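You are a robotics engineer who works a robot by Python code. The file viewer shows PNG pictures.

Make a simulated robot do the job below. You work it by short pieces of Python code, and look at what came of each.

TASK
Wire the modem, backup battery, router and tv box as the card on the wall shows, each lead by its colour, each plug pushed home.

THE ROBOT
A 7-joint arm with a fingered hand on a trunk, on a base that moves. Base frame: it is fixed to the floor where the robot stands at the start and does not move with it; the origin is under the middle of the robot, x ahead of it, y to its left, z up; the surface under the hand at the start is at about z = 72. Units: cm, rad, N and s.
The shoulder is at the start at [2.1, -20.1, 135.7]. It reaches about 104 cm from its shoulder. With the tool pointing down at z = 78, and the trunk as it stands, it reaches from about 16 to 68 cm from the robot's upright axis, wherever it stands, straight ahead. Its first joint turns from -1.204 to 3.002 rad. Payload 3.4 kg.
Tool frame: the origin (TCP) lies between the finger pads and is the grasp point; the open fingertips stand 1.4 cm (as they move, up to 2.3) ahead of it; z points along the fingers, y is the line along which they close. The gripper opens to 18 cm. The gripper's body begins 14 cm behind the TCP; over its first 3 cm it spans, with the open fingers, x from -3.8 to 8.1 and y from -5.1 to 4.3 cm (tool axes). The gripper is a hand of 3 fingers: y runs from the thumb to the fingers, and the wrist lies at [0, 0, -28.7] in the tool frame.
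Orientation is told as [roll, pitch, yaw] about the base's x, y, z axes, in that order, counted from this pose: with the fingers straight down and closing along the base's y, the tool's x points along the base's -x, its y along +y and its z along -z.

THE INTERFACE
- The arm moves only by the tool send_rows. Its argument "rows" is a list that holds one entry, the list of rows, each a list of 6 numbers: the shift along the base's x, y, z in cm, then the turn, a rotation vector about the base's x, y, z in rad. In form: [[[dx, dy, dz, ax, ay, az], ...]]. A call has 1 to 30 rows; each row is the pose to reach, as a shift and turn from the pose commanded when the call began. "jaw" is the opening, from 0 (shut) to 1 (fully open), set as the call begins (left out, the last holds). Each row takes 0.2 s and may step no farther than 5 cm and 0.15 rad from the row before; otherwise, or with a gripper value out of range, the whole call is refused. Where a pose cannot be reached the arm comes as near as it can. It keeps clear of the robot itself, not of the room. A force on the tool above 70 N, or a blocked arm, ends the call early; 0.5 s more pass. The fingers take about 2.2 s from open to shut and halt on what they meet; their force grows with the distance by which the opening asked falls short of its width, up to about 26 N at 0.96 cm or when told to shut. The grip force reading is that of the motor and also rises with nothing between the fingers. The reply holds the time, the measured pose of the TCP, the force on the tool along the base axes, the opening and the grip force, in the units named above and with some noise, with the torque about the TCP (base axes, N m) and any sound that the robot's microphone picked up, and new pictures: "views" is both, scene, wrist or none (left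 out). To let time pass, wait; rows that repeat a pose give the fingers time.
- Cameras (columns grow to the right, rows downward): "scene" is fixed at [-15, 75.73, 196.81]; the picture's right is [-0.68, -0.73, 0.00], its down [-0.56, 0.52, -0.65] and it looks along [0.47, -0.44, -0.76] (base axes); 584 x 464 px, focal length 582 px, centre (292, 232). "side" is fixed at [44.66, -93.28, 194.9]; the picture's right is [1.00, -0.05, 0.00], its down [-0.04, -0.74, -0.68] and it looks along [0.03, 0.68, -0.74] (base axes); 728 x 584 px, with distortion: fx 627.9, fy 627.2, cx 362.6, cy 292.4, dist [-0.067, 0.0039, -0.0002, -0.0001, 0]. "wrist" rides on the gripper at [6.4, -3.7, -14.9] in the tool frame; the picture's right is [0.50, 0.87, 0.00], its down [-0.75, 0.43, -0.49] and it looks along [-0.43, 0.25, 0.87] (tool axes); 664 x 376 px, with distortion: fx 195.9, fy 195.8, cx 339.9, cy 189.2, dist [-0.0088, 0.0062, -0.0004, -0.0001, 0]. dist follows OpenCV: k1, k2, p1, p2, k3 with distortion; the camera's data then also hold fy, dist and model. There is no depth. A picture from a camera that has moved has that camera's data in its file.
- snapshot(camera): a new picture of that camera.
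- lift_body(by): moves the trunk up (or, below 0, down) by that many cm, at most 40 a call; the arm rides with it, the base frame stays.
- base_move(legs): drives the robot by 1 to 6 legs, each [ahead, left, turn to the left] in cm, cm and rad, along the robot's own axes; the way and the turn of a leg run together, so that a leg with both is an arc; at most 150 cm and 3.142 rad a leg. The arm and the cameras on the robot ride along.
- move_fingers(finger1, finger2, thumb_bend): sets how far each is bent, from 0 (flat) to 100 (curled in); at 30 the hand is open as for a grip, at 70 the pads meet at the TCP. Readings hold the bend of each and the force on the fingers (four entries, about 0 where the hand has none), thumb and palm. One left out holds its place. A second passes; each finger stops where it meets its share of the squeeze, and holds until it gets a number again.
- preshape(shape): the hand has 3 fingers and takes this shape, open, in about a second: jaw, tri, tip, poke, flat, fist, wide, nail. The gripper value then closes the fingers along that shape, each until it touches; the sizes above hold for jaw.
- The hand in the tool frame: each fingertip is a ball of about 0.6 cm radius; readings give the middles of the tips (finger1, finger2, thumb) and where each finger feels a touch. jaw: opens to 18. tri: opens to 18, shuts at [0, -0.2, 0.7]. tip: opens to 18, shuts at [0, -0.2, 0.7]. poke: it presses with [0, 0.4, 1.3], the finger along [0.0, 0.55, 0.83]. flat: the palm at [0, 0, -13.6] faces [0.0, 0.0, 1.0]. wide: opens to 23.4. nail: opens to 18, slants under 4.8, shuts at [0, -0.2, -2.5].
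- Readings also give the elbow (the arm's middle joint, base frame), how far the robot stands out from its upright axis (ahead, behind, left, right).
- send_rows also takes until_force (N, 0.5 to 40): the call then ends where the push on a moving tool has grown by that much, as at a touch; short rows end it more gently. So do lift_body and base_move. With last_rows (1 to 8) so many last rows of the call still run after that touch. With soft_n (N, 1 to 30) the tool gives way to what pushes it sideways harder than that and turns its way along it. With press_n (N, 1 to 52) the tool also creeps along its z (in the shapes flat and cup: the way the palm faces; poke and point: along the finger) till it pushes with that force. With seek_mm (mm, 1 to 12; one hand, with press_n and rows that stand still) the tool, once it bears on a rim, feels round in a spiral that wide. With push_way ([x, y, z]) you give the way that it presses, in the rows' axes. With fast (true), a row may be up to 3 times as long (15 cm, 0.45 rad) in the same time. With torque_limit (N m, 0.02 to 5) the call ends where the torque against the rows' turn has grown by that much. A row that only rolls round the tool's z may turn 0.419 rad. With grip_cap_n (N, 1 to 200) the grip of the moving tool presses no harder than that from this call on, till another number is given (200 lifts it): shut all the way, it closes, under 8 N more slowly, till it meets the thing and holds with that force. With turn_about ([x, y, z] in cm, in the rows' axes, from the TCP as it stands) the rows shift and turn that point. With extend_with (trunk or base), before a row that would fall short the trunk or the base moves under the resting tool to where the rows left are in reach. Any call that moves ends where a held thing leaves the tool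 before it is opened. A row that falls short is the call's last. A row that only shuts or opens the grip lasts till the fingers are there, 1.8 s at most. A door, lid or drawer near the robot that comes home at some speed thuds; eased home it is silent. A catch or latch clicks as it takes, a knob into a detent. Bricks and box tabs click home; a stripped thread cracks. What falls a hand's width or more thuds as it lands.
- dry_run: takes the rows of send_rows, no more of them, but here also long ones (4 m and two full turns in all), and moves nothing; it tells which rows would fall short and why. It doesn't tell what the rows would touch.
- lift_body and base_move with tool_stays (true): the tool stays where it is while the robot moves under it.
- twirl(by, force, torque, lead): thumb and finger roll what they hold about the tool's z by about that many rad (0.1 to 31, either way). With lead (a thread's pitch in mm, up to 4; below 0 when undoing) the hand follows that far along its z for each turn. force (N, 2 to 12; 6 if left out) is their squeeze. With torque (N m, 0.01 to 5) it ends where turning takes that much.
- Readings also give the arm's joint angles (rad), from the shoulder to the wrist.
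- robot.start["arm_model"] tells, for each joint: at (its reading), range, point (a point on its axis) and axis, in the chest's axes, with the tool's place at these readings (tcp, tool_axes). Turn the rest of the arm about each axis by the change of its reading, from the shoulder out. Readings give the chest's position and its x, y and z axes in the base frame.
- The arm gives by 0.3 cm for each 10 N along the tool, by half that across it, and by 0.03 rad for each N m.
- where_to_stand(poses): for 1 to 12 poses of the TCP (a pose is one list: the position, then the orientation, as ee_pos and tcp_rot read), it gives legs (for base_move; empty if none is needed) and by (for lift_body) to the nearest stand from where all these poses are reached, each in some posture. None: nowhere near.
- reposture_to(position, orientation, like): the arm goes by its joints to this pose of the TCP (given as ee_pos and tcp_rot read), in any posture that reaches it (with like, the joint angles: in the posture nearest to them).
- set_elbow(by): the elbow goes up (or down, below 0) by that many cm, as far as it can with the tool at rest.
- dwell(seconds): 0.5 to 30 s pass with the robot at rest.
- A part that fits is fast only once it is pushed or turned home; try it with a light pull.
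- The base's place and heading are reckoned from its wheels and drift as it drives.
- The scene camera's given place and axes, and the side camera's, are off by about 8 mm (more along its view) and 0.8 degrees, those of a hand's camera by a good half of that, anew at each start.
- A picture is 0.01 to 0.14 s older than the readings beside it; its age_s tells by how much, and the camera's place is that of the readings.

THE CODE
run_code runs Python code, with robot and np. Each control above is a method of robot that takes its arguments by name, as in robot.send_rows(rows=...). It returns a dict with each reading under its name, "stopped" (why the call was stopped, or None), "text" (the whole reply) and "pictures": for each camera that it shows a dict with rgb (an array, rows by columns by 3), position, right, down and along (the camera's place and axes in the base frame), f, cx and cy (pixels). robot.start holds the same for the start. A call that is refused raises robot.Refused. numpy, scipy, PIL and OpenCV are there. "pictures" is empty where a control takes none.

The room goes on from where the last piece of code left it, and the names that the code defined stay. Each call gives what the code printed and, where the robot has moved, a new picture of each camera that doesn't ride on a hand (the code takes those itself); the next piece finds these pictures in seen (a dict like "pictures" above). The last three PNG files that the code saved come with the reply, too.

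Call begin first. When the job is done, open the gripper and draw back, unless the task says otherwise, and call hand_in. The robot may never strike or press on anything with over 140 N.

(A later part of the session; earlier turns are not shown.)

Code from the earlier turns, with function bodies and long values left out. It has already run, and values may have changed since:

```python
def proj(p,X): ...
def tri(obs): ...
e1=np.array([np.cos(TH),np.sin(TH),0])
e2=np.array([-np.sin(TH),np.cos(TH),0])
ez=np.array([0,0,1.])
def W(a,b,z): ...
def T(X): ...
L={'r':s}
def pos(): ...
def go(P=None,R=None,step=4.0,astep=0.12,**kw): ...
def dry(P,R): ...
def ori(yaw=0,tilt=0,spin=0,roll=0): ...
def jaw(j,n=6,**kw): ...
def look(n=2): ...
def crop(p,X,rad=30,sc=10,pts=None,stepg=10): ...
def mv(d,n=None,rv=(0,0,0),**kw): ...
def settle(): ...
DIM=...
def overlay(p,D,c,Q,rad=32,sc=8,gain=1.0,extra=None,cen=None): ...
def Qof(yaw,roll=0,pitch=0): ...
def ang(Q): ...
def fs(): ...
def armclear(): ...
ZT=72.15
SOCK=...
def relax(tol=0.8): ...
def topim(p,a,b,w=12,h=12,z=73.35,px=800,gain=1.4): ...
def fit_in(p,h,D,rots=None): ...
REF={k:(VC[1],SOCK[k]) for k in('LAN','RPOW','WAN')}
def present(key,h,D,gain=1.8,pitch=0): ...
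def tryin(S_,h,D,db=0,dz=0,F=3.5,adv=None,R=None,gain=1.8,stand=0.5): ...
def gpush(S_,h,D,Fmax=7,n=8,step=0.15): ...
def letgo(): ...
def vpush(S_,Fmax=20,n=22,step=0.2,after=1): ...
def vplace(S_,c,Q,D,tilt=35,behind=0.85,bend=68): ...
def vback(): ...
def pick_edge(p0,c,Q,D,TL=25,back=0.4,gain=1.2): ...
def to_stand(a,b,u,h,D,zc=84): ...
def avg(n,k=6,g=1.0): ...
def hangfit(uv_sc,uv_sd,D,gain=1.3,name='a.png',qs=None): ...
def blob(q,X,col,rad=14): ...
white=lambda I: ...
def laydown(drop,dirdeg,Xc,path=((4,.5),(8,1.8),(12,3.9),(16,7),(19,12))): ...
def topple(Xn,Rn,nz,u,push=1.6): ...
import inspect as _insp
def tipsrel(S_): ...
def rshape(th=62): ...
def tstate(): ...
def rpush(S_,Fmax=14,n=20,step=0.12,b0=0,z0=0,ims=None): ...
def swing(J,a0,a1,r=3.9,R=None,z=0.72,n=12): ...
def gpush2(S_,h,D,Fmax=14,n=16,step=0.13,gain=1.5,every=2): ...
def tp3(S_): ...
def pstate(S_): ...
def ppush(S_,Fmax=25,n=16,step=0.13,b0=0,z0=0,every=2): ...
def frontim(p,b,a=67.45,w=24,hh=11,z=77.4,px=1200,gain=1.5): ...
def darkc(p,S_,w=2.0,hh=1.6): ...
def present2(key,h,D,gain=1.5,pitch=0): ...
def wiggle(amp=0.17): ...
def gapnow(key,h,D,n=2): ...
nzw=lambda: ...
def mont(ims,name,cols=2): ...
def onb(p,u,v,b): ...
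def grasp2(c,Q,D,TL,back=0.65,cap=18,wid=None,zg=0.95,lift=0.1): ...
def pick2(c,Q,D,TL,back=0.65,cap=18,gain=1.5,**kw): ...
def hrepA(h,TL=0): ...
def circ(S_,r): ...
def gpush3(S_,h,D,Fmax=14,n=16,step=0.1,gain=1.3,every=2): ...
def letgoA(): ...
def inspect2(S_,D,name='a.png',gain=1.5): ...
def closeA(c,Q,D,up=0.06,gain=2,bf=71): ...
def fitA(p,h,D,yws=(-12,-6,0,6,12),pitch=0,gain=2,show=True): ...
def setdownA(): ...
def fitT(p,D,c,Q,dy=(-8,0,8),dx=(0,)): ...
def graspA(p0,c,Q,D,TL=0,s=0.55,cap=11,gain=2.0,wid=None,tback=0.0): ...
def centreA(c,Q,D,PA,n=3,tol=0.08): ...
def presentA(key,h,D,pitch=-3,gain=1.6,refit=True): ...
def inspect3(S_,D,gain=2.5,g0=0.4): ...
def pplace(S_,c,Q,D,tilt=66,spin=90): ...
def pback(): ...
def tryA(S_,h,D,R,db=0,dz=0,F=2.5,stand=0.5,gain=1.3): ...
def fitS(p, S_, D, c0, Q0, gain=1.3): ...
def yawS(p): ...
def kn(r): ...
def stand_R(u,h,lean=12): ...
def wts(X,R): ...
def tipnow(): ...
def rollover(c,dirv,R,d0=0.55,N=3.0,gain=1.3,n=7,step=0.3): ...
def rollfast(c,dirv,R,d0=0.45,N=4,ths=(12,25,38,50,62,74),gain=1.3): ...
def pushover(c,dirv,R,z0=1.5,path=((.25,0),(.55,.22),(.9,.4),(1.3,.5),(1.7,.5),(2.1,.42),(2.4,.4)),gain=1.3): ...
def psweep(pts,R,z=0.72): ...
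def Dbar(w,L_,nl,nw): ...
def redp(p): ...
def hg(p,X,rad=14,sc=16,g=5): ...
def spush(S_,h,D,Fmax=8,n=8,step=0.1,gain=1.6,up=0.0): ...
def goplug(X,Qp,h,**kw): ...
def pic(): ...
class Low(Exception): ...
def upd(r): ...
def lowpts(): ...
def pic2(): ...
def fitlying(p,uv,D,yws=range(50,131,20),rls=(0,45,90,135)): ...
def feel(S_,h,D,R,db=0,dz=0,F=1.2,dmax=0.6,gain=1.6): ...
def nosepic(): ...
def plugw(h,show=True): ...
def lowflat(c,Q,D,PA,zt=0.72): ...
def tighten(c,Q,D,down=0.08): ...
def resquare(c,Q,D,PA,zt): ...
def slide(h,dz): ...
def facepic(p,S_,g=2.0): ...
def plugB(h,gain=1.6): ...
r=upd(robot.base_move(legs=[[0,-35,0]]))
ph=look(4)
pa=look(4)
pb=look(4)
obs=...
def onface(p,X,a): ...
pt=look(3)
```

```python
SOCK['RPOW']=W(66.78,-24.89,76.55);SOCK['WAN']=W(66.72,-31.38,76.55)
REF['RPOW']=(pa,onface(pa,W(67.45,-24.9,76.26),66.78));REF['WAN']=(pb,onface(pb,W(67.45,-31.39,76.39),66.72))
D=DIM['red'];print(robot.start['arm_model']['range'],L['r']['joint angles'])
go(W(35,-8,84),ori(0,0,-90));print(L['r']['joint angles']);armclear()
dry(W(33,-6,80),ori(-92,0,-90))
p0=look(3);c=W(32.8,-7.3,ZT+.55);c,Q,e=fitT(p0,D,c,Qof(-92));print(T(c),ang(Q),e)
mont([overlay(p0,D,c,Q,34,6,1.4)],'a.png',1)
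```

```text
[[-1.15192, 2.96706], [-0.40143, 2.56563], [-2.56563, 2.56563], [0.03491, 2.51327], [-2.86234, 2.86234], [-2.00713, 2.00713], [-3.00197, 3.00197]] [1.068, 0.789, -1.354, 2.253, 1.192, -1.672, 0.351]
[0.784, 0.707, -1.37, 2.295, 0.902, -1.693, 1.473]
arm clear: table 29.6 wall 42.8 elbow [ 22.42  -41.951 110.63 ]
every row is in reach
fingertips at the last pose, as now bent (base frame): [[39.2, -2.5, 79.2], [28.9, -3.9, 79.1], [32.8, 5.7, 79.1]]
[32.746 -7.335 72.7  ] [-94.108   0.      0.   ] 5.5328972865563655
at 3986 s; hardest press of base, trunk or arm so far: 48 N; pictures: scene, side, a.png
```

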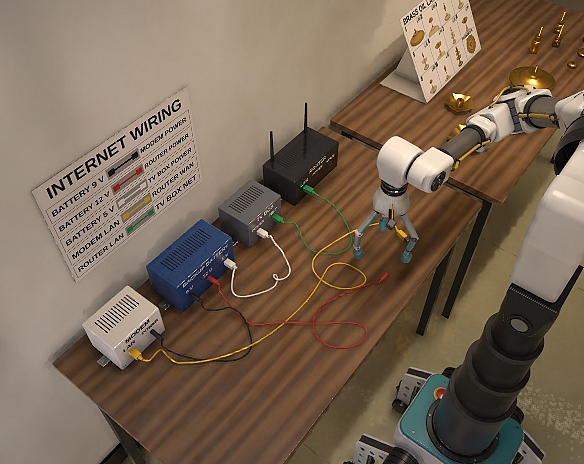

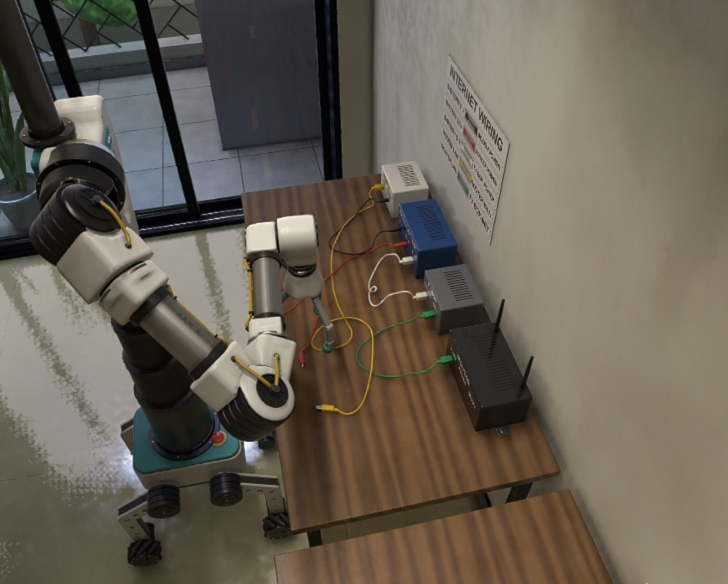

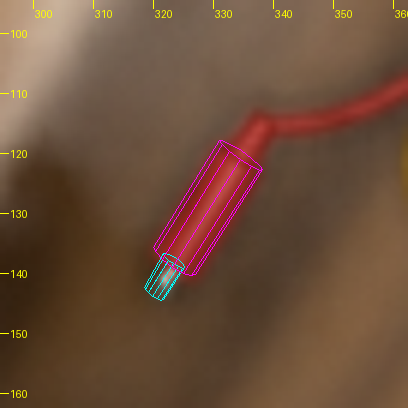

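```python
c1,Q1,pa_,ims=graspA(p0,c,Q,D,cap=12.5,s=0.55,tback=.3,gain=1.4);print(L['r']['joint angles']);armclear()
mont(ims,'a.png',2)
```

```text
turned -94 q7 2.92
ff [0.1, 0.0, 0.0] gf 0.1 tips [[1.77, 0.96, 0.79], [-1.69, 0.98, 0.72], [0.0, -2.69, 0.73]] touch None F [-0.056  0.203 -0.29 ]
in tool [0.15 1.68 1.25] dyaw 2.5 5.9
in tool [0.01 1.36 1.26] dyaw -0.6 5.8
touch at 0.54 [0.3, 0.0, 0.1, 0.0, 0.6, 0.1] [[1.73, 0.98, 0.68], [-1.65, 0.96, 0.63], [0.0, -2.69, 0.73]]
in tool [-0.029  1.304  0.706] wanted [0.    1.385 0.72 ] [-91.367   0.      0.   ]
[0.375, 0.546, -1.189, 2.086, 0.536, -1.688, 2.85]
arm clear: table 23.4 wall 45.2 elbow [ 13.582 -36.735 100.904]
at 4008 s; hardest press of base, trunk or arm so far: 48 N; pictures: scene, side, a.png
```

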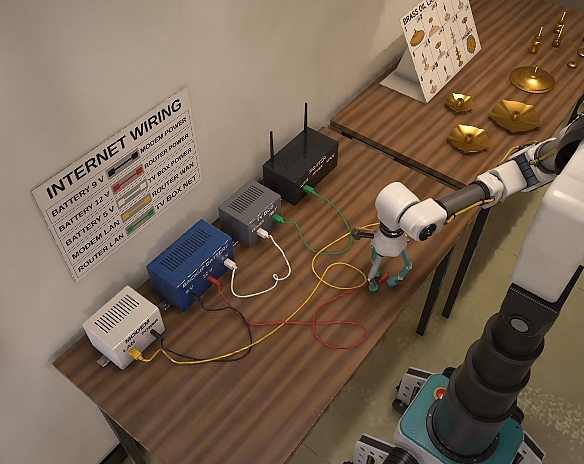

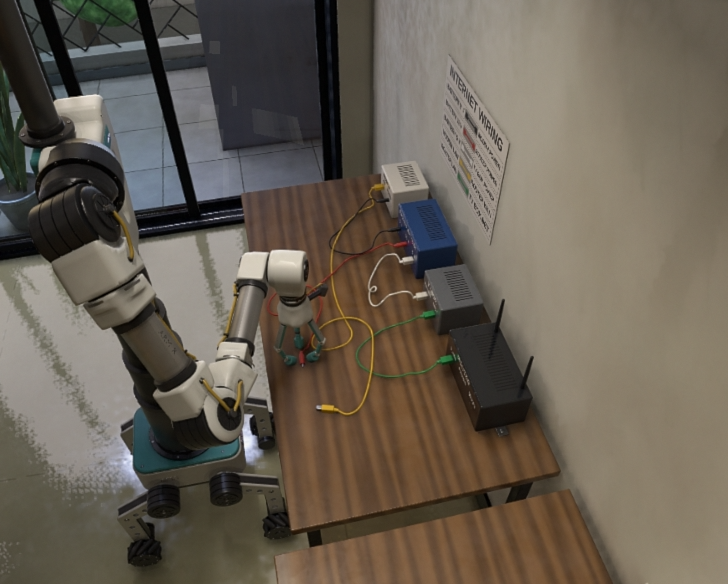

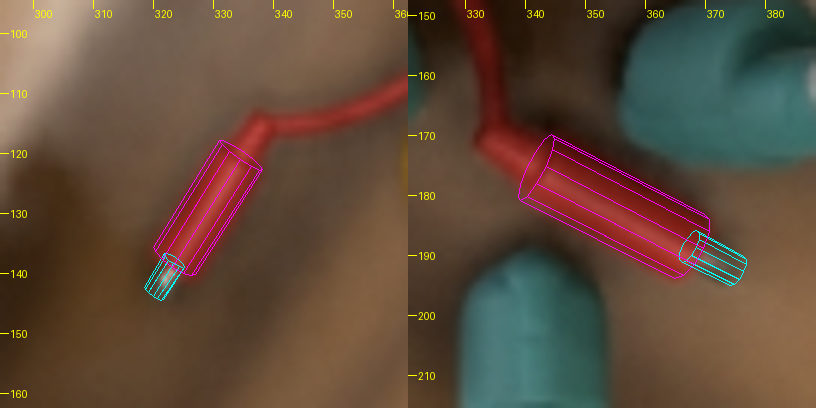

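```python
mv(ez*0.06,1);c1,Q1,p=centreA(c1,Q1,D,np.array([0,1.42,.72]))
h0,h,ims=closeA(c1,Q1,D,gain=1.4,bf=71)
p=look(3);h,im2=fitA(p,h,D,gain=1.4)
mont(ims+im2,'a.png',2)
```

```text
** EXTRA {'stopped in row 1': 'the held thing left the tool; the commanded pose is now the measured one'}
in tool [0.12 1.3  0.74] 5.5 table f 0.0
in tool [-0.04  1.43  0.89] 5.5 table f 0.1
ff [7.2, 7.3, 0.1] gf 7.6 tips [[1.03, 0.51, 0.65], [-0.91, 0.47, 0.75], [-0.05, -2.61, 0.87]] touch [[0.64, 0.59, 0.89], [-0.43, 0.5, 0.91], None] F [0.037 0.623 1.04 ]
[68.0, 68.0, 62.0]
in hand c [-0.076  1.222  0.928] yaw,pitch,roll [ 0.207 -0.098 -0.291]
ff [6.9, 6.8, 0.0] gf 7.0 tips [[0.99, 0.56, 0.8], [-0.93, 0.51, 0.86], [-0.05, -2.61, 0.87]] touch [[0.59, 0.58, 0.88], [-0.47, 0.5, 0.89], None] F [ 0.034  0.552 -0.1  ]
in hand c [-0.057  1.267  0.922] yaw,pitch,roll [ 0.887 -0.094 -0.291]
7.66 [-0.04  1.27  0.92] 0.4 | 7.6 [-0.05  1.27  0.92] 0.8 | 7.57 [-0.04  1.27  0.92] 0.5 | 7.59 [-0.04  1.27  0.92] 0.7 | 7.61 [-0.04  1.27  0.92] 0.6 | 
in hand c [-0.044  1.271  0.922] yaw,pitch,roll [0.545 0.    0.   ]
at 4017 s; hardest press of base, trunk or arm so far: 48 N; pictures: scene, side, a.png
```

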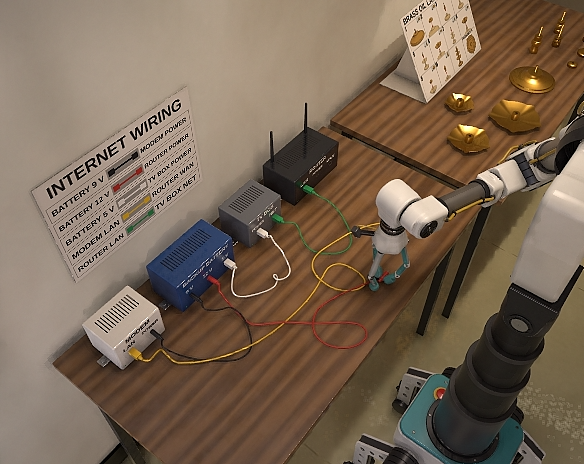

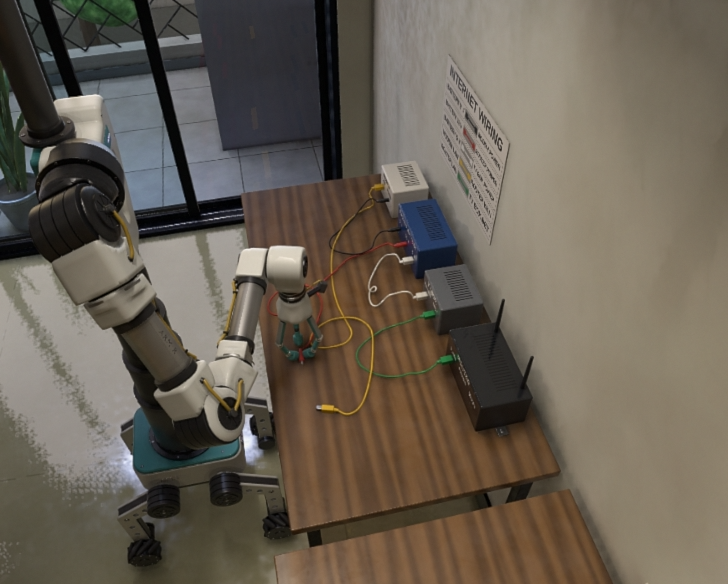

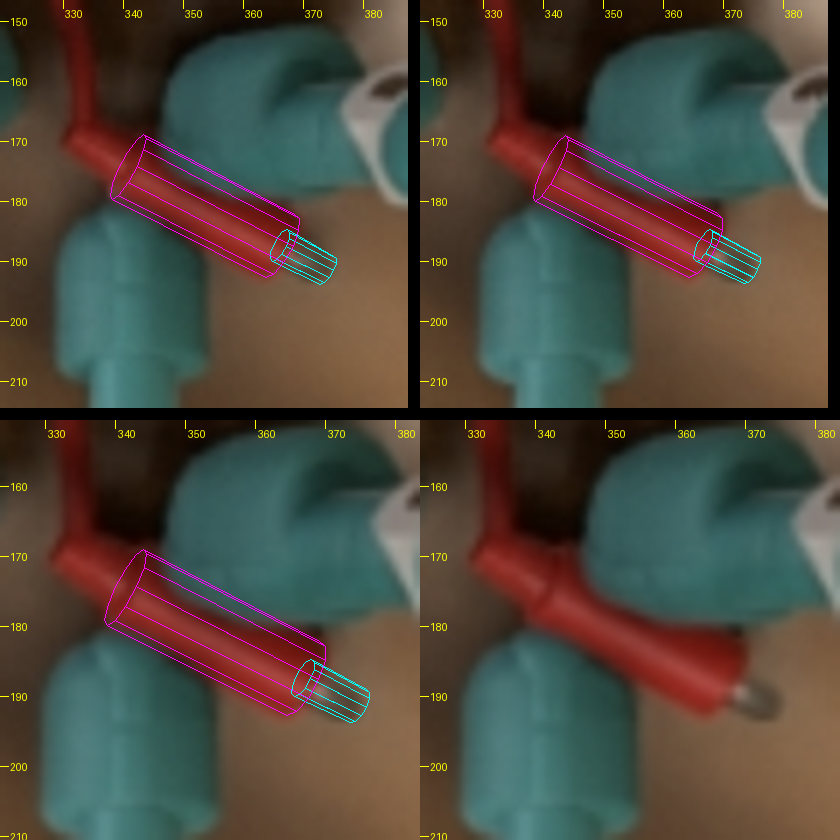

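```python
upd(robot.move_fingers(thumb_bend=64.5));settle();fs()
for X,yw in [(W(34,-9,77.5),-85),(W(41,-15,79),-55),(W(50,-22,78),-30),(W(57,-26,77),-10)]:
    goplug(X,Qof(yw),h,step=1.0,astep=0.08);settle();fs()
armclear();p=look(3);h1,ims=fitA(p,h,D,gain=1.4)
mont(ims+[topim(p,52,-15,40,30,ZT+.3,560,1.4)],'a.png',3)
```

```text
ff [6.8, 6.8, 0.0] gf 6.6 tips [[0.99, 0.56, 0.8], [-0.93, 0.51, 0.86], [-0.02, -2.07, 0.79]] touch [[0.6, 0.55, 0.9], [-0.52, 0.47, 0.84], None] F [ 0.056 -0.203 -0.42 ]
ff [6.8, 6.8, 0.0] gf 7.1 tips [[0.99, 0.56, 0.8], [-0.93, 0.51, 0.86], [-0.02, -2.07, 0.79]] touch [[0.64, 0.6, 0.88], [-0.45, 0.49, 0.85], None] F [ 0.065  0.141 -0.32 ]
ff [6.8, 6.8, 0.1] gf 6.8 tips [[0.99, 0.56, 0.8], [-0.93, 0.51, 0.86], [-0.02, -2.07, 0.79]] touch [[0.58, 0.59, 0.84], [-0.46, 0.45, 0.91], None] F [-0.168  0.435 -0.21 ]
ff [6.8, 6.8, 0.1] gf 6.7 tips [[0.99, 0.56, 0.8], [-0.93, 0.51, 0.86], [-0.02, -2.07, 0.79]] touch [[0.64, 0.58, 0.8], [-0.52, 0.55, 0.91], None] F [ 0.253 -0.003 -0.33 ]
ff [6.7, 6.7, 0.0] gf 6.7 tips [[0.99, 0.56, 0.8], [-0.93, 0.51, 0.86], [-0.02, -2.07, 0.79]] touch [[0.57, 0.53, 0.82], [-0.48, 0.46, 0.9], None] F [ 0.16   0.338 -0.2  ]
arm clear: table 29.7 wall 22.3 elbow [ 24.048 -42.81  113.382]
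8.59 [0.03 1.31 0.92] -7.6 | 8.41 [-0.07  1.36  0.92] -3.8 | 8.34 [-0.07  1.36  0.92] -3.6 | 8.4 [-0.07  1.36  0.92] -3.6 | 8.35 [-0.09  1.37  0.92] -3.9 | 
in hand c [-0.071  1.362  0.922] yaw,pitch,roll [-3.552  0.     0.   ]
at 4031 s; hardest press of base, trunk or arm so far: 48 N; pictures: scene, side, a.png
```

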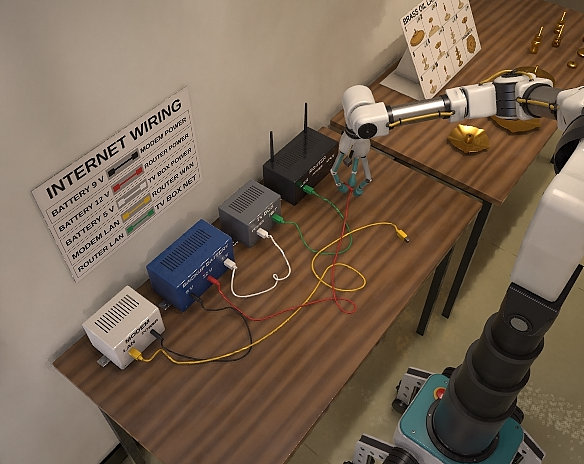

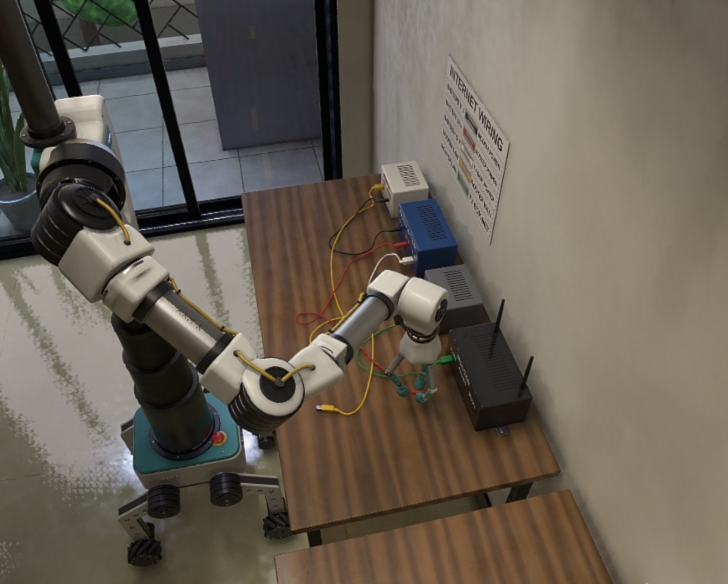

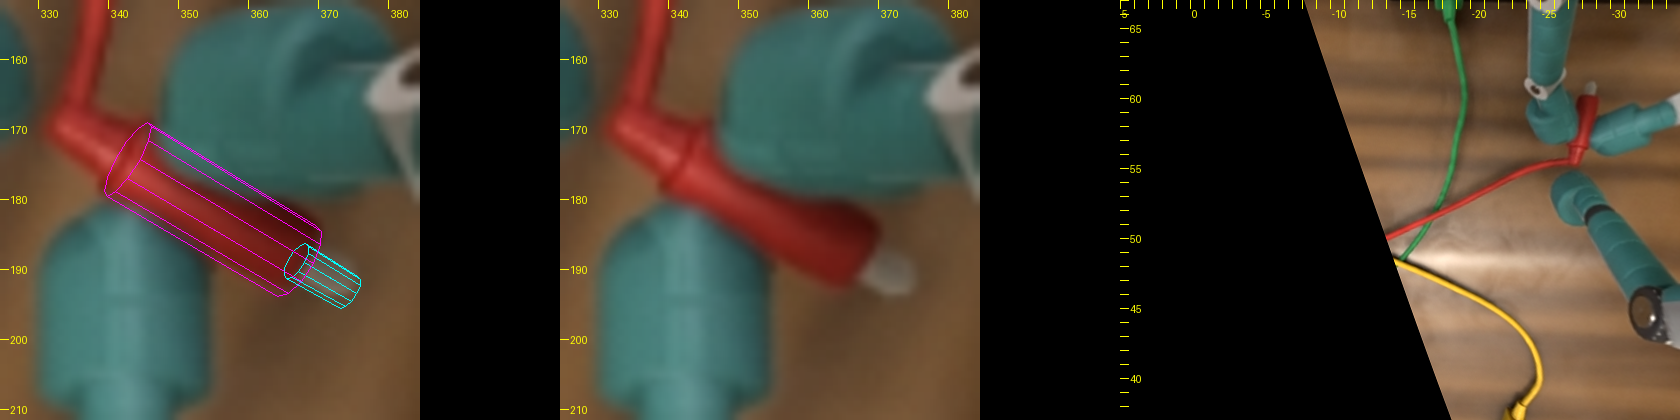

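```python
goplug(W(60.5,-29,77),Qof(-5),h,step=1.0,astep=0.08);goplug(W(60.5,-25,76.6),Qof(0),h,step=1.0,astep=0.08);settle()
for tb in (65.5,66.1,66.7):
    upd(robot.move_fingers(thumb_bend=tb));settle();fs()
    if L['r']['finger forces'][4]>0.3: break
h,R,S2,ims=presentA('RPOW',h,D,pitch=-3,gain=1.6,refit=False)
p=look(4)
mont(ims+[crop(dict(p,rgb=p['rgb']*2.5),S2-e1*1.5,24,9)],'a.png',2)
```

```text
ff [6.8, 6.8, 0.0] gf 7.3 tips [[0.99, 0.56, 0.8], [-0.93, 0.51, 0.86], [-0.04, -1.75, 0.82]] touch [[0.61, 0.58, 0.95], [-0.49, 0.44, 0.92], None] F [ 0.361  0.09  -0.21 ]
ff [6.9, 6.9, 0.0] gf 7.8 tips [[0.99, 0.7, 0.78], [-0.92, 0.56, 0.79], [-0.03, -1.45, 0.8]] touch [[0.59, 0.66, 0.94], [-0.47, 0.59, 0.9], [0.02, -1.02, 0.75]] F [ 0.131 -0.124 -0.08 ]
arm clear: table 28.7 wall 17.2 elbow [ 27.639 -38.859 113.294]
ff [6.7, 6.8, 0.0] gf 7.5 tips [[0.99, 0.7, 0.78], [-0.92, 0.56, 0.79], [-0.03, -1.45, 0.8]] touch [[0.59, 0.69, 0.9], [-0.51, 0.6, 0.92], [0.03, -1.01, 0.82]] F [ 0.151  0.228 -0.1  ]
socket seen off [-0.    0.16  0.2 ] 0.95 [ 0.     1.013 -0.621] tilt 3.0000000000000013
at 4043 s; hardest press of base, trunk or arm so far: 48 N; pictures: scene, side, a.png
```

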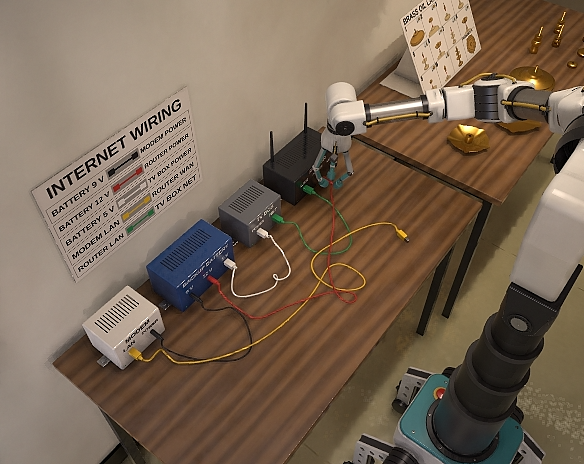

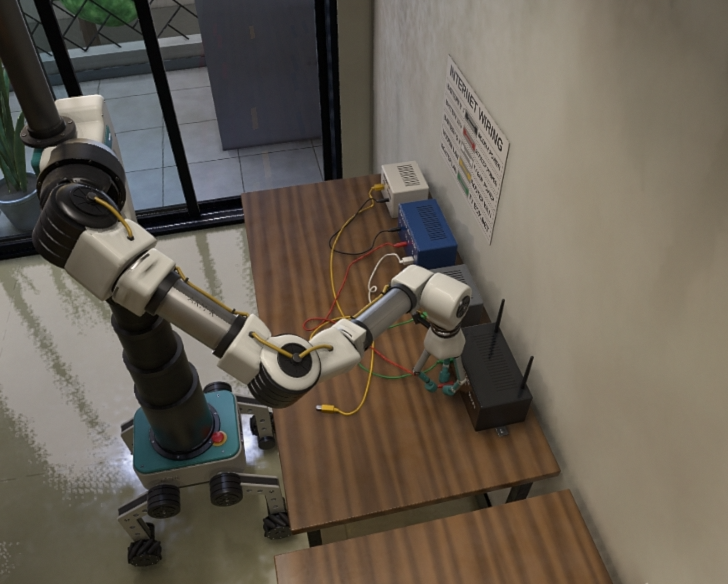

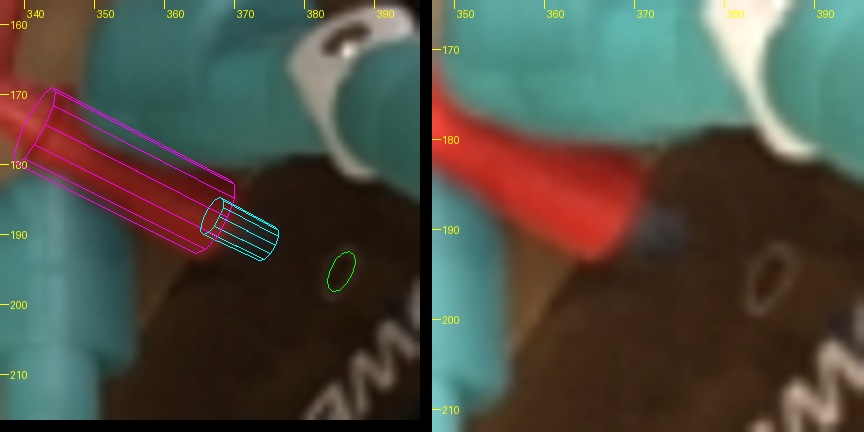

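```python
h=(h[0]+np.array([0,0.1,0]),h[1]);hh,im=fitA(p,h,D,(-3,0,3),gain=2.2)
h=hh
ims=feel(S2,h,D,R,-0.05,0.08,F=1.3,dmax=0.5,gain=2.0)
mont(im+ims,'a.png',2)
```

```text
6.18 [-0.05  1.37  0.92] -2.4 | 6.16 [-0.04  1.37  0.92] -2.3 | 6.17 [-0.05  1.37  0.92] -2.4 | 
in hand c [-0.042  1.37   0.922] yaw,pitch,roll [-2.341  0.     0.   ]
[-0.34 -0.1   0.14] [-0.2 -0.4 -0.3] [6.8, 6.8] 1.1 
[-0.25 -0.    0.04] [-0.2  0.  -0.2] [6.8, 6.9] 1.0 
[-0.26 -0.01  0.04] [ 0.4 -0.2  0.1] [6.8, 6.8] 1.1 
[-0.19 -0.12  0.11] [ 0.1 -0.2 -0.1] [6.8, 6.8] 1.1 
[-0.   -0.07  0.19] [-0.1  0.1 -0.1] [6.9, 6.8] 1.1 
[0.14 0.01 0.12] [-0.   0.1 -0.2] [6.8, 6.8] 1.0 
[ 0.2  -0.09  0.15] [-0.1 -0.5 -0.1] [6.5, 7.0] 1.1 
[0.22 0.   0.05] [-1.8  0.2 -0.1] [6.0, 7.1] 1.6 
ff [6.0, 7.0, 0.0] gf 7.2 tips [[0.99, 0.7, 0.78], [-0.92, 0.56, 0.79], [-0.03, -1.45, 0.8]] touch [[0.67, 0.73, 0.81], [-0.43, 0.56, 0.87], [-0.03, -0.97, 0.8]] F [-2.437 -0.421 -0.17 ]
at 4057 s; hardest press of base, trunk or arm so far: 48 N; pictures: scene, side, a.png
```

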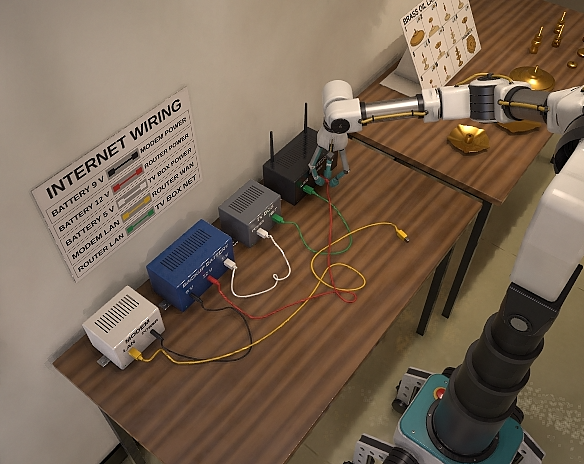

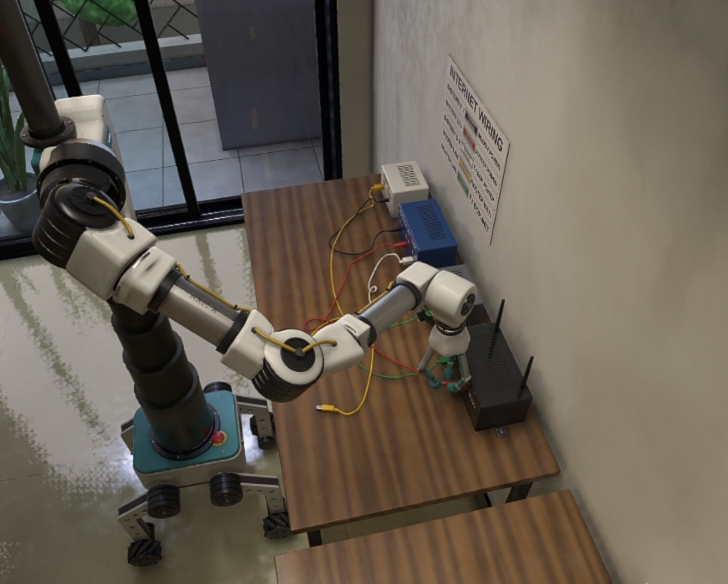

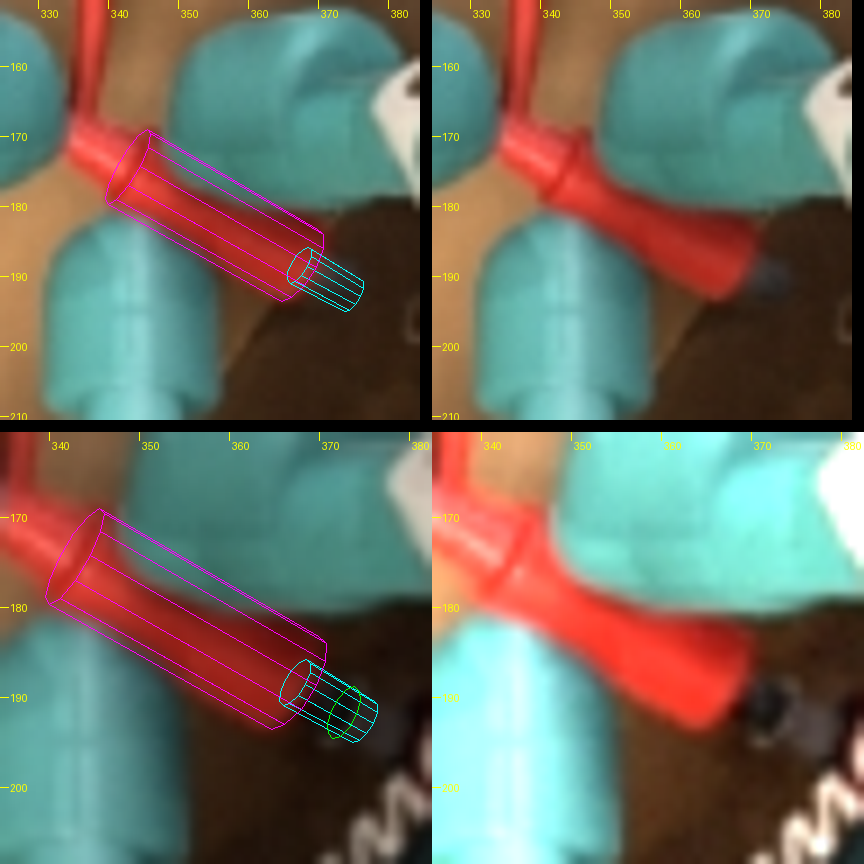

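```python
ims=spush(S2,h,D,7,6,gain=2.0);fs();p=look(4)
mont(ims[-2:]+[crop(dict(p,rgb=p['rgb']*4),S2-e1*1.0,16,12)],'a.png',3)
```

```text
nose [ 0.3  -0.01  0.03] F [-2.7 -0.4 -0.6] ff [6.0, 6.8] 1.9 [[0.67, 0.58, 0.87], [-0.53, 0.55, 0.92], [-0.02, -1.1, 0.77]] None
nose [ 0.31 -0.08  0.03] F [-3.5 -0.4  0. ] ff [6.0, 6.6] 1.9 [[0.64, 0.55, 0.95], [-0.54, 0.54, 0.86], [0.06, -1.1, 0.81]] None
nose [ 0.44 -0.04  0.06] F [-3.4 -0.2  0.2] ff [6.1, 6.7] 2.7 [[0.59, 0.64, 0.91], [-0.56, 0.53, 0.88], [-0.03, -1.15, 0.75]] None
nose [ 0.48 -0.02 -0.05] F [-5.1  0.9  0.4] ff [6.6, 6.5] 2.9 [[0.61, 0.63, 0.85], [-0.57, 0.53, 0.83], [-0.04, -1.07, 0.71]] None
nose [ 0.53  0.01 -0.05] F [-4.5  0.2  0.2] ff [6.4, 6.8] 2.8 [[0.6, 0.63, 0.87], [-0.49, 0.49, 0.88], [0.01, -1.13, 0.78]] None
nose [ 0.58 -0.01 -0.07] F [-6.1  0.3  0.4] ff [6.3, 6.7] 3.5 [[0.6, 0.54, 0.91], [-0.49, 0.52, 0.82], [0.08, -1.25, 0.85]] None
ff [6.2, 6.7, 0.0] gf 7.7 tips [[1.02, 0.55, 0.74], [-0.88, 0.52, 0.83], [0.0, -1.58, 0.71]] touch [[0.61, 0.59, 0.94], [-0.53, 0.41, 0.83], [-0.03, -1.22, 0.81]] F [-6.548  0.279 -0.09 ]
at 4067 s; hardest press of base, trunk or arm so far: 48 N; pictures: scene, side, a.png
```

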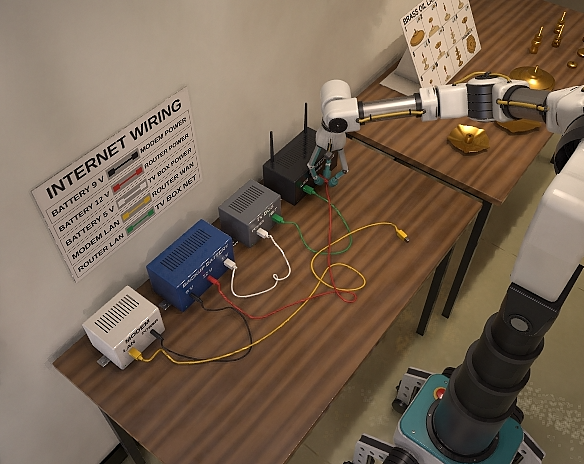

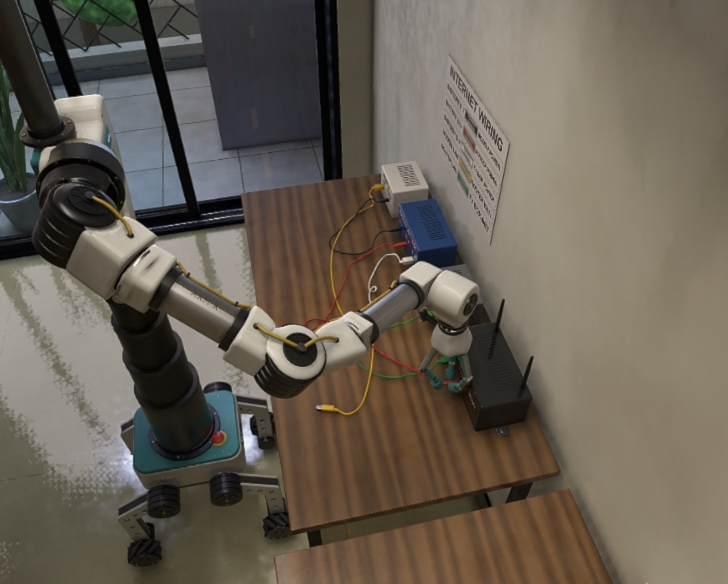

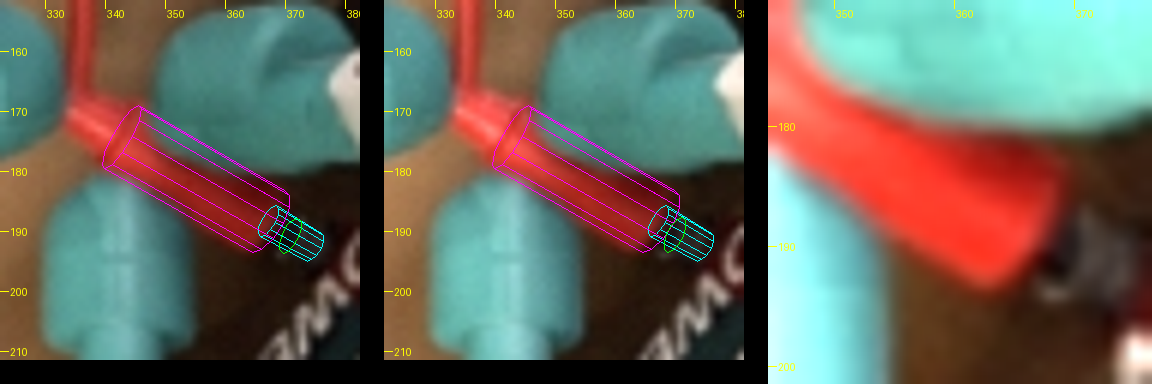

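```python
ims=spush(S2,h,D,8.8,4,gain=2.0);fs();p=look(4)
mont(ims[-2:]+[crop(dict(p,rgb=p['rgb']*4),S2-e1*1.0,16,12)],'a.png',3)
```

```text
nose [ 0.59 -0.   -0.07] F [-6.1  0.4  0.3] ff [6.2, 6.7] 3.5 [[0.64, 0.61, 0.84], [-0.44, 0.47, 0.93], [-0.01, -1.19, 0.83]] None
nose [ 0.69 -0.08 -0.11] F [-6.7  0.2 -0.2] ff [5.7, 6.4] 2.8 [[0.52, 0.52, 0.85], [-0.5, 0.39, 0.9], [-0.09, -1.28, 0.84]] None
nose [ 0.81  0.03 -0.02] F [-7.7 -0.  -0.2] ff [6.6, 7.2] 5.3 [[0.56, 0.46, 0.93], [-0.59, 0.38, 0.98], [0.0, -1.3, 0.82]] None
nose [ 0.84  0.02 -0.03] F [-9.7  0.6 -0.1] ff [5.9, 6.6] 6.1 [[0.48, 0.49, 0.9], [-0.57, 0.37, 0.88], [-0.01, -1.29, 0.88]] None
ff [5.9, 6.6, 0.0] gf 10.0 tips [[0.88, 0.5, 0.67], [-0.94, 0.46, 0.65], [-0.03, -1.7, 0.94]] touch [[0.45, 0.53, 0.91], [-0.54, 0.36, 0.88], [-0.01, -1.3, 0.94]] F [-9.348 -0.364 -0.21 ]
at 4075 s; hardest press of base, trunk or arm so far: 48 N; pictures: scene, side, a.png
```

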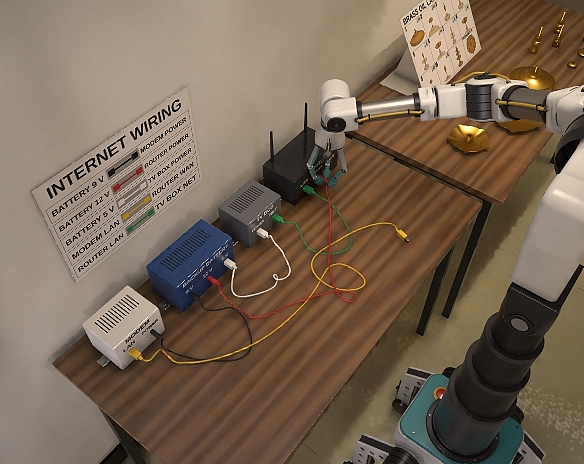

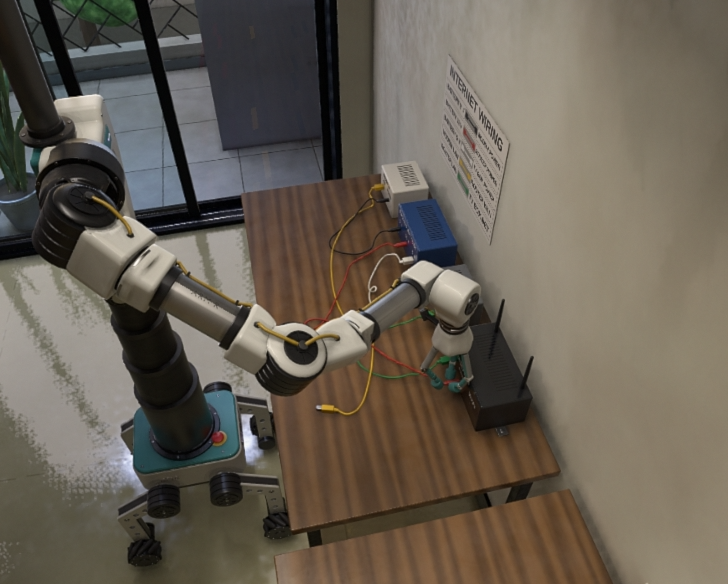

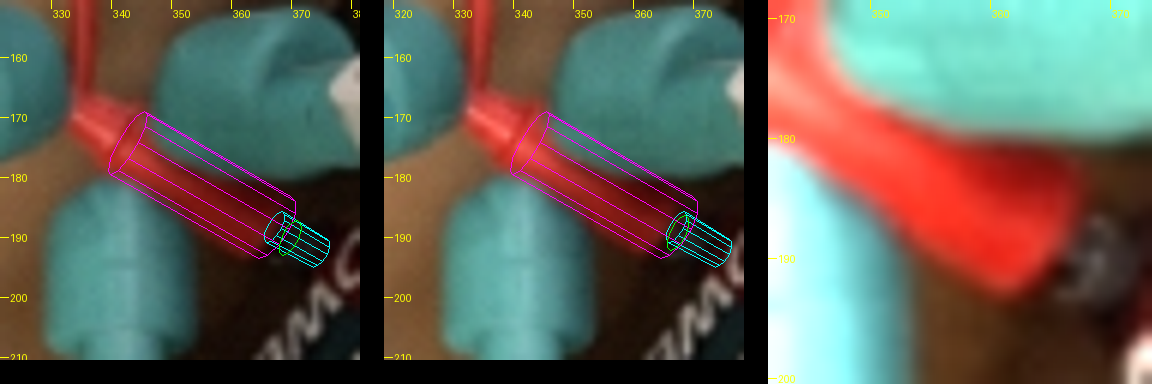

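```python
relax(1.2);fs();p=look(3);ims=[crop(dict(p,rgb=p['rgb']*3),S2-e1*1.6,24,8)]
b=L['r']['bend'];print(b)
upd(robot.move_fingers(thumb_bend=b[2]-3));settle();fs();p=look(3);ims.append(crop(dict(p,rgb=p['rgb']*3),S2-e1*1.6,24,8))
upd(robot.move_fingers(finger1=b[0]-1.5,finger2=b[1]-1.5));settle();fs();p=look(3);ims.append(crop(dict(p,rgb=p['rgb']*3),S2-e1*1.6,24,8))
mont(ims,'a.png',3)
```

```text
relaxed [-0.432 -0.149 -0.09 ]
ff [6.6, 6.4, 0.1] gf 6.5 tips [[0.93, 0.82, 0.8], [-0.89, 0.74, 0.8], [0.06, -1.85, 0.7]] touch [[0.66, 0.76, 0.86], [-0.52, 0.68, 0.89], None] F [-0.432 -0.149 -0.09 ]
[67.0, 68.0, 66.0]
ff [6.7, 6.5, 0.0] gf 7.2 tips [[0.93, 0.82, 0.8], [-0.89, 0.74, 0.8], [-0.07, -2.19, 0.79]] touch [[0.66, 0.77, 0.91], [-0.54, 0.74, 0.87], None] F [ 0.129 -0.195 -0.21 ]
ff [0.0, 0.0, 0.0] gf 0.0 tips [[1.46, 0.94, 0.8], [-1.25, 0.79, 0.81], [-0.07, -2.19, 0.79]] touch None F [-0.331 -0.45   0.33 ]
at 4086 s; hardest press of base, trunk or arm so far: 48 N; pictures: scene, side, a.png
```

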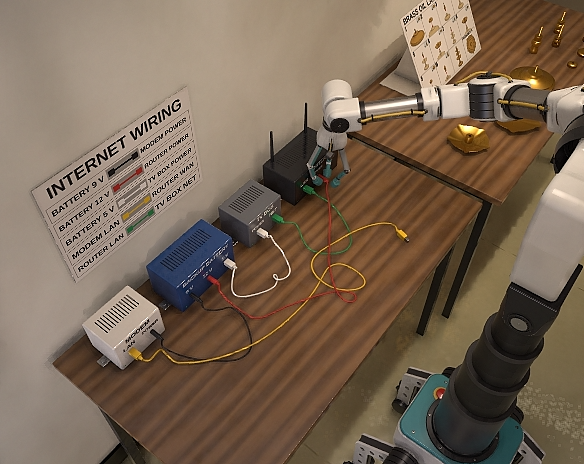

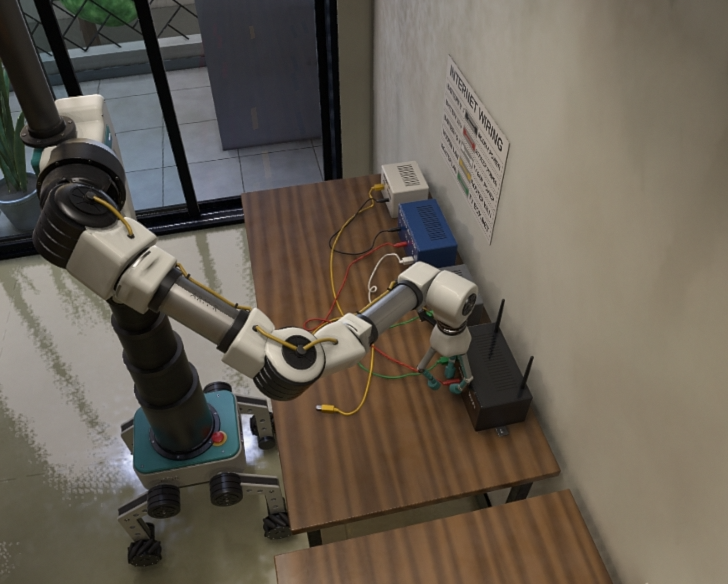

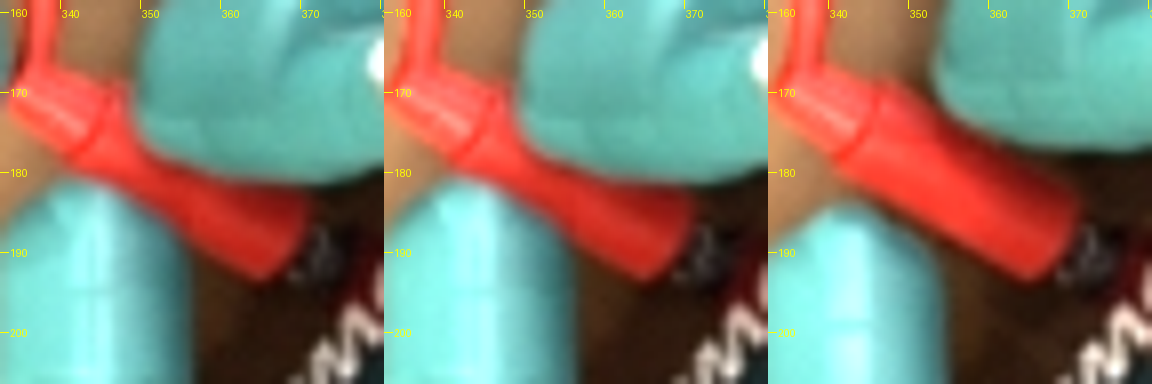

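```python
mv(-e2*0.1-e1*0.15,1);upd(robot.move_fingers(finger1=64.5,finger2=64.8));settle();fs()
mv(ez*1.2-e1*0.1,4);mv(ez*1.8-e1*0.8,3);mv(W(-3,0,2),3)
upd(robot.move_fingers(finger1=54,finger2=54,thumb_bend=54))
S_=SOCK['RPOW'];c,Q,ps=inspect3(S_,D,2.0,0.5);armclear()
```

```text
ff [0.1, 0.0, 0.1] gf 0.0 tips [[1.67, 0.94, 0.73], [-1.67, 1.01, 0.75], [-0.07, -2.19, 0.79]] touch None F [-0.158 -0.034 -0.1  ]
[-1.826  0.192 -0.005] [-4.644 -2.101  0.087] 6.866849136074374 front [-0.456  0.081  0.045]
arm clear: table 32.5 wall 19.3 elbow [ 28.91  -38.843 115.197]
at 4103 s; hardest press of base, trunk or arm so far: 48 N; pictures: scene, side, a.png
```

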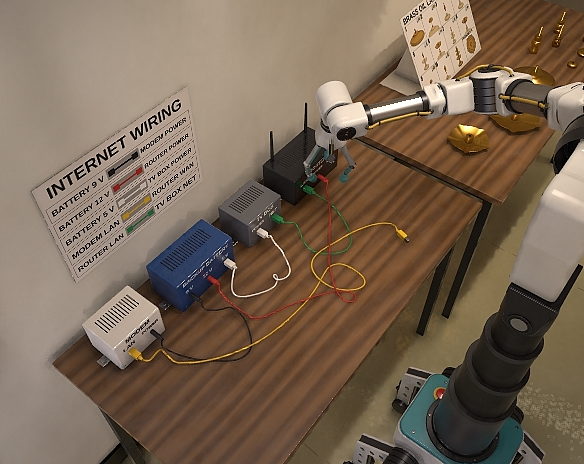

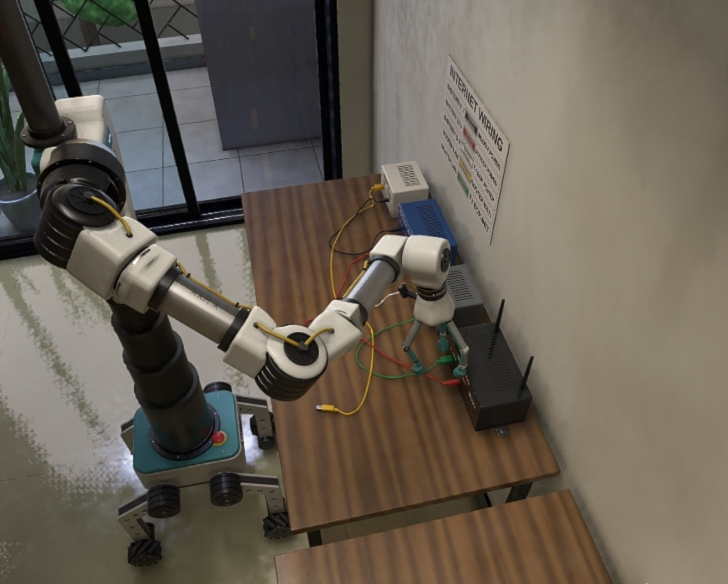

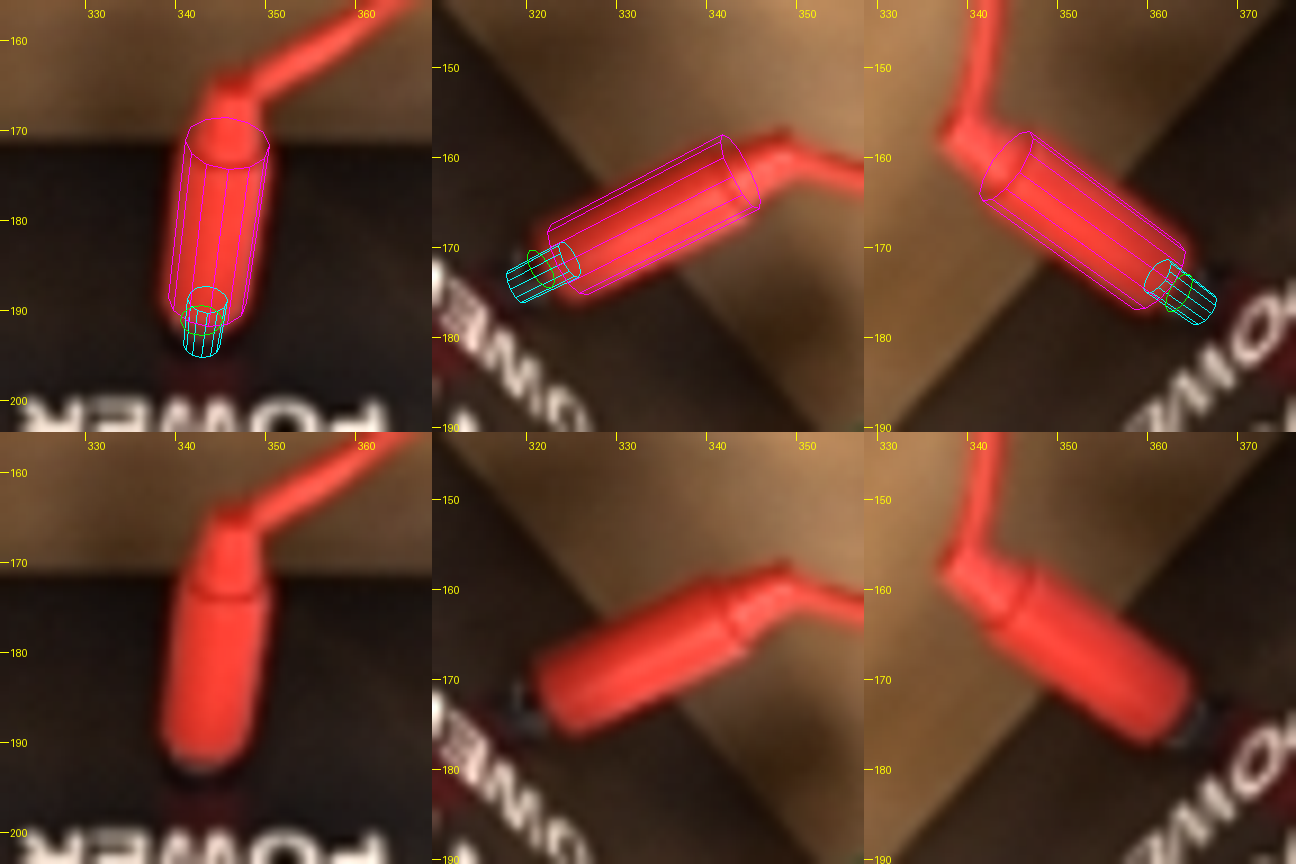

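```python
t,F=pplace(S_,c,Q,D)
p=look(2);mont([crop(dict(p,rgb=p['rgb']*1.3),S_-e1*2.5,30,7)],'a.png',1)
```

```text
relief end [-4.141  0.38  -0.06 ] PP [0.043 0.31  0.603]
arm clear: table 7.5 wall 44.1 elbow [ 19.292 -46.941 113.362]
[-0.189  0.013 -0.083]
arm clear: table 6.5 wall 43.0 elbow [ 19.792 -46.107 112.685]
tips [-5.22  0.33 -0.07] F [0.1 0.1 0.2] ff [0.1, 0.0, 0.0] 0.1 None None
tips [-5.01  0.39 -0.17] F [ 0.  -0.1  0. ] ff [0.1, 0.0, 0.0] 0.0 None None
tips [-4.88  0.44 -0.09] F [-0.6 -0.4 -0.2] ff [0.0, 0.0, 0.1] 0.0 None None
tips [-4.82  0.38 -0.15] F [-2.4 -0.2  0.2] ff [0.0, 0.1, 0.0] 0.0 None None
at 4130 s; hardest press of base, trunk or arm so far: 48 N; pictures: scene, side, a.png
```

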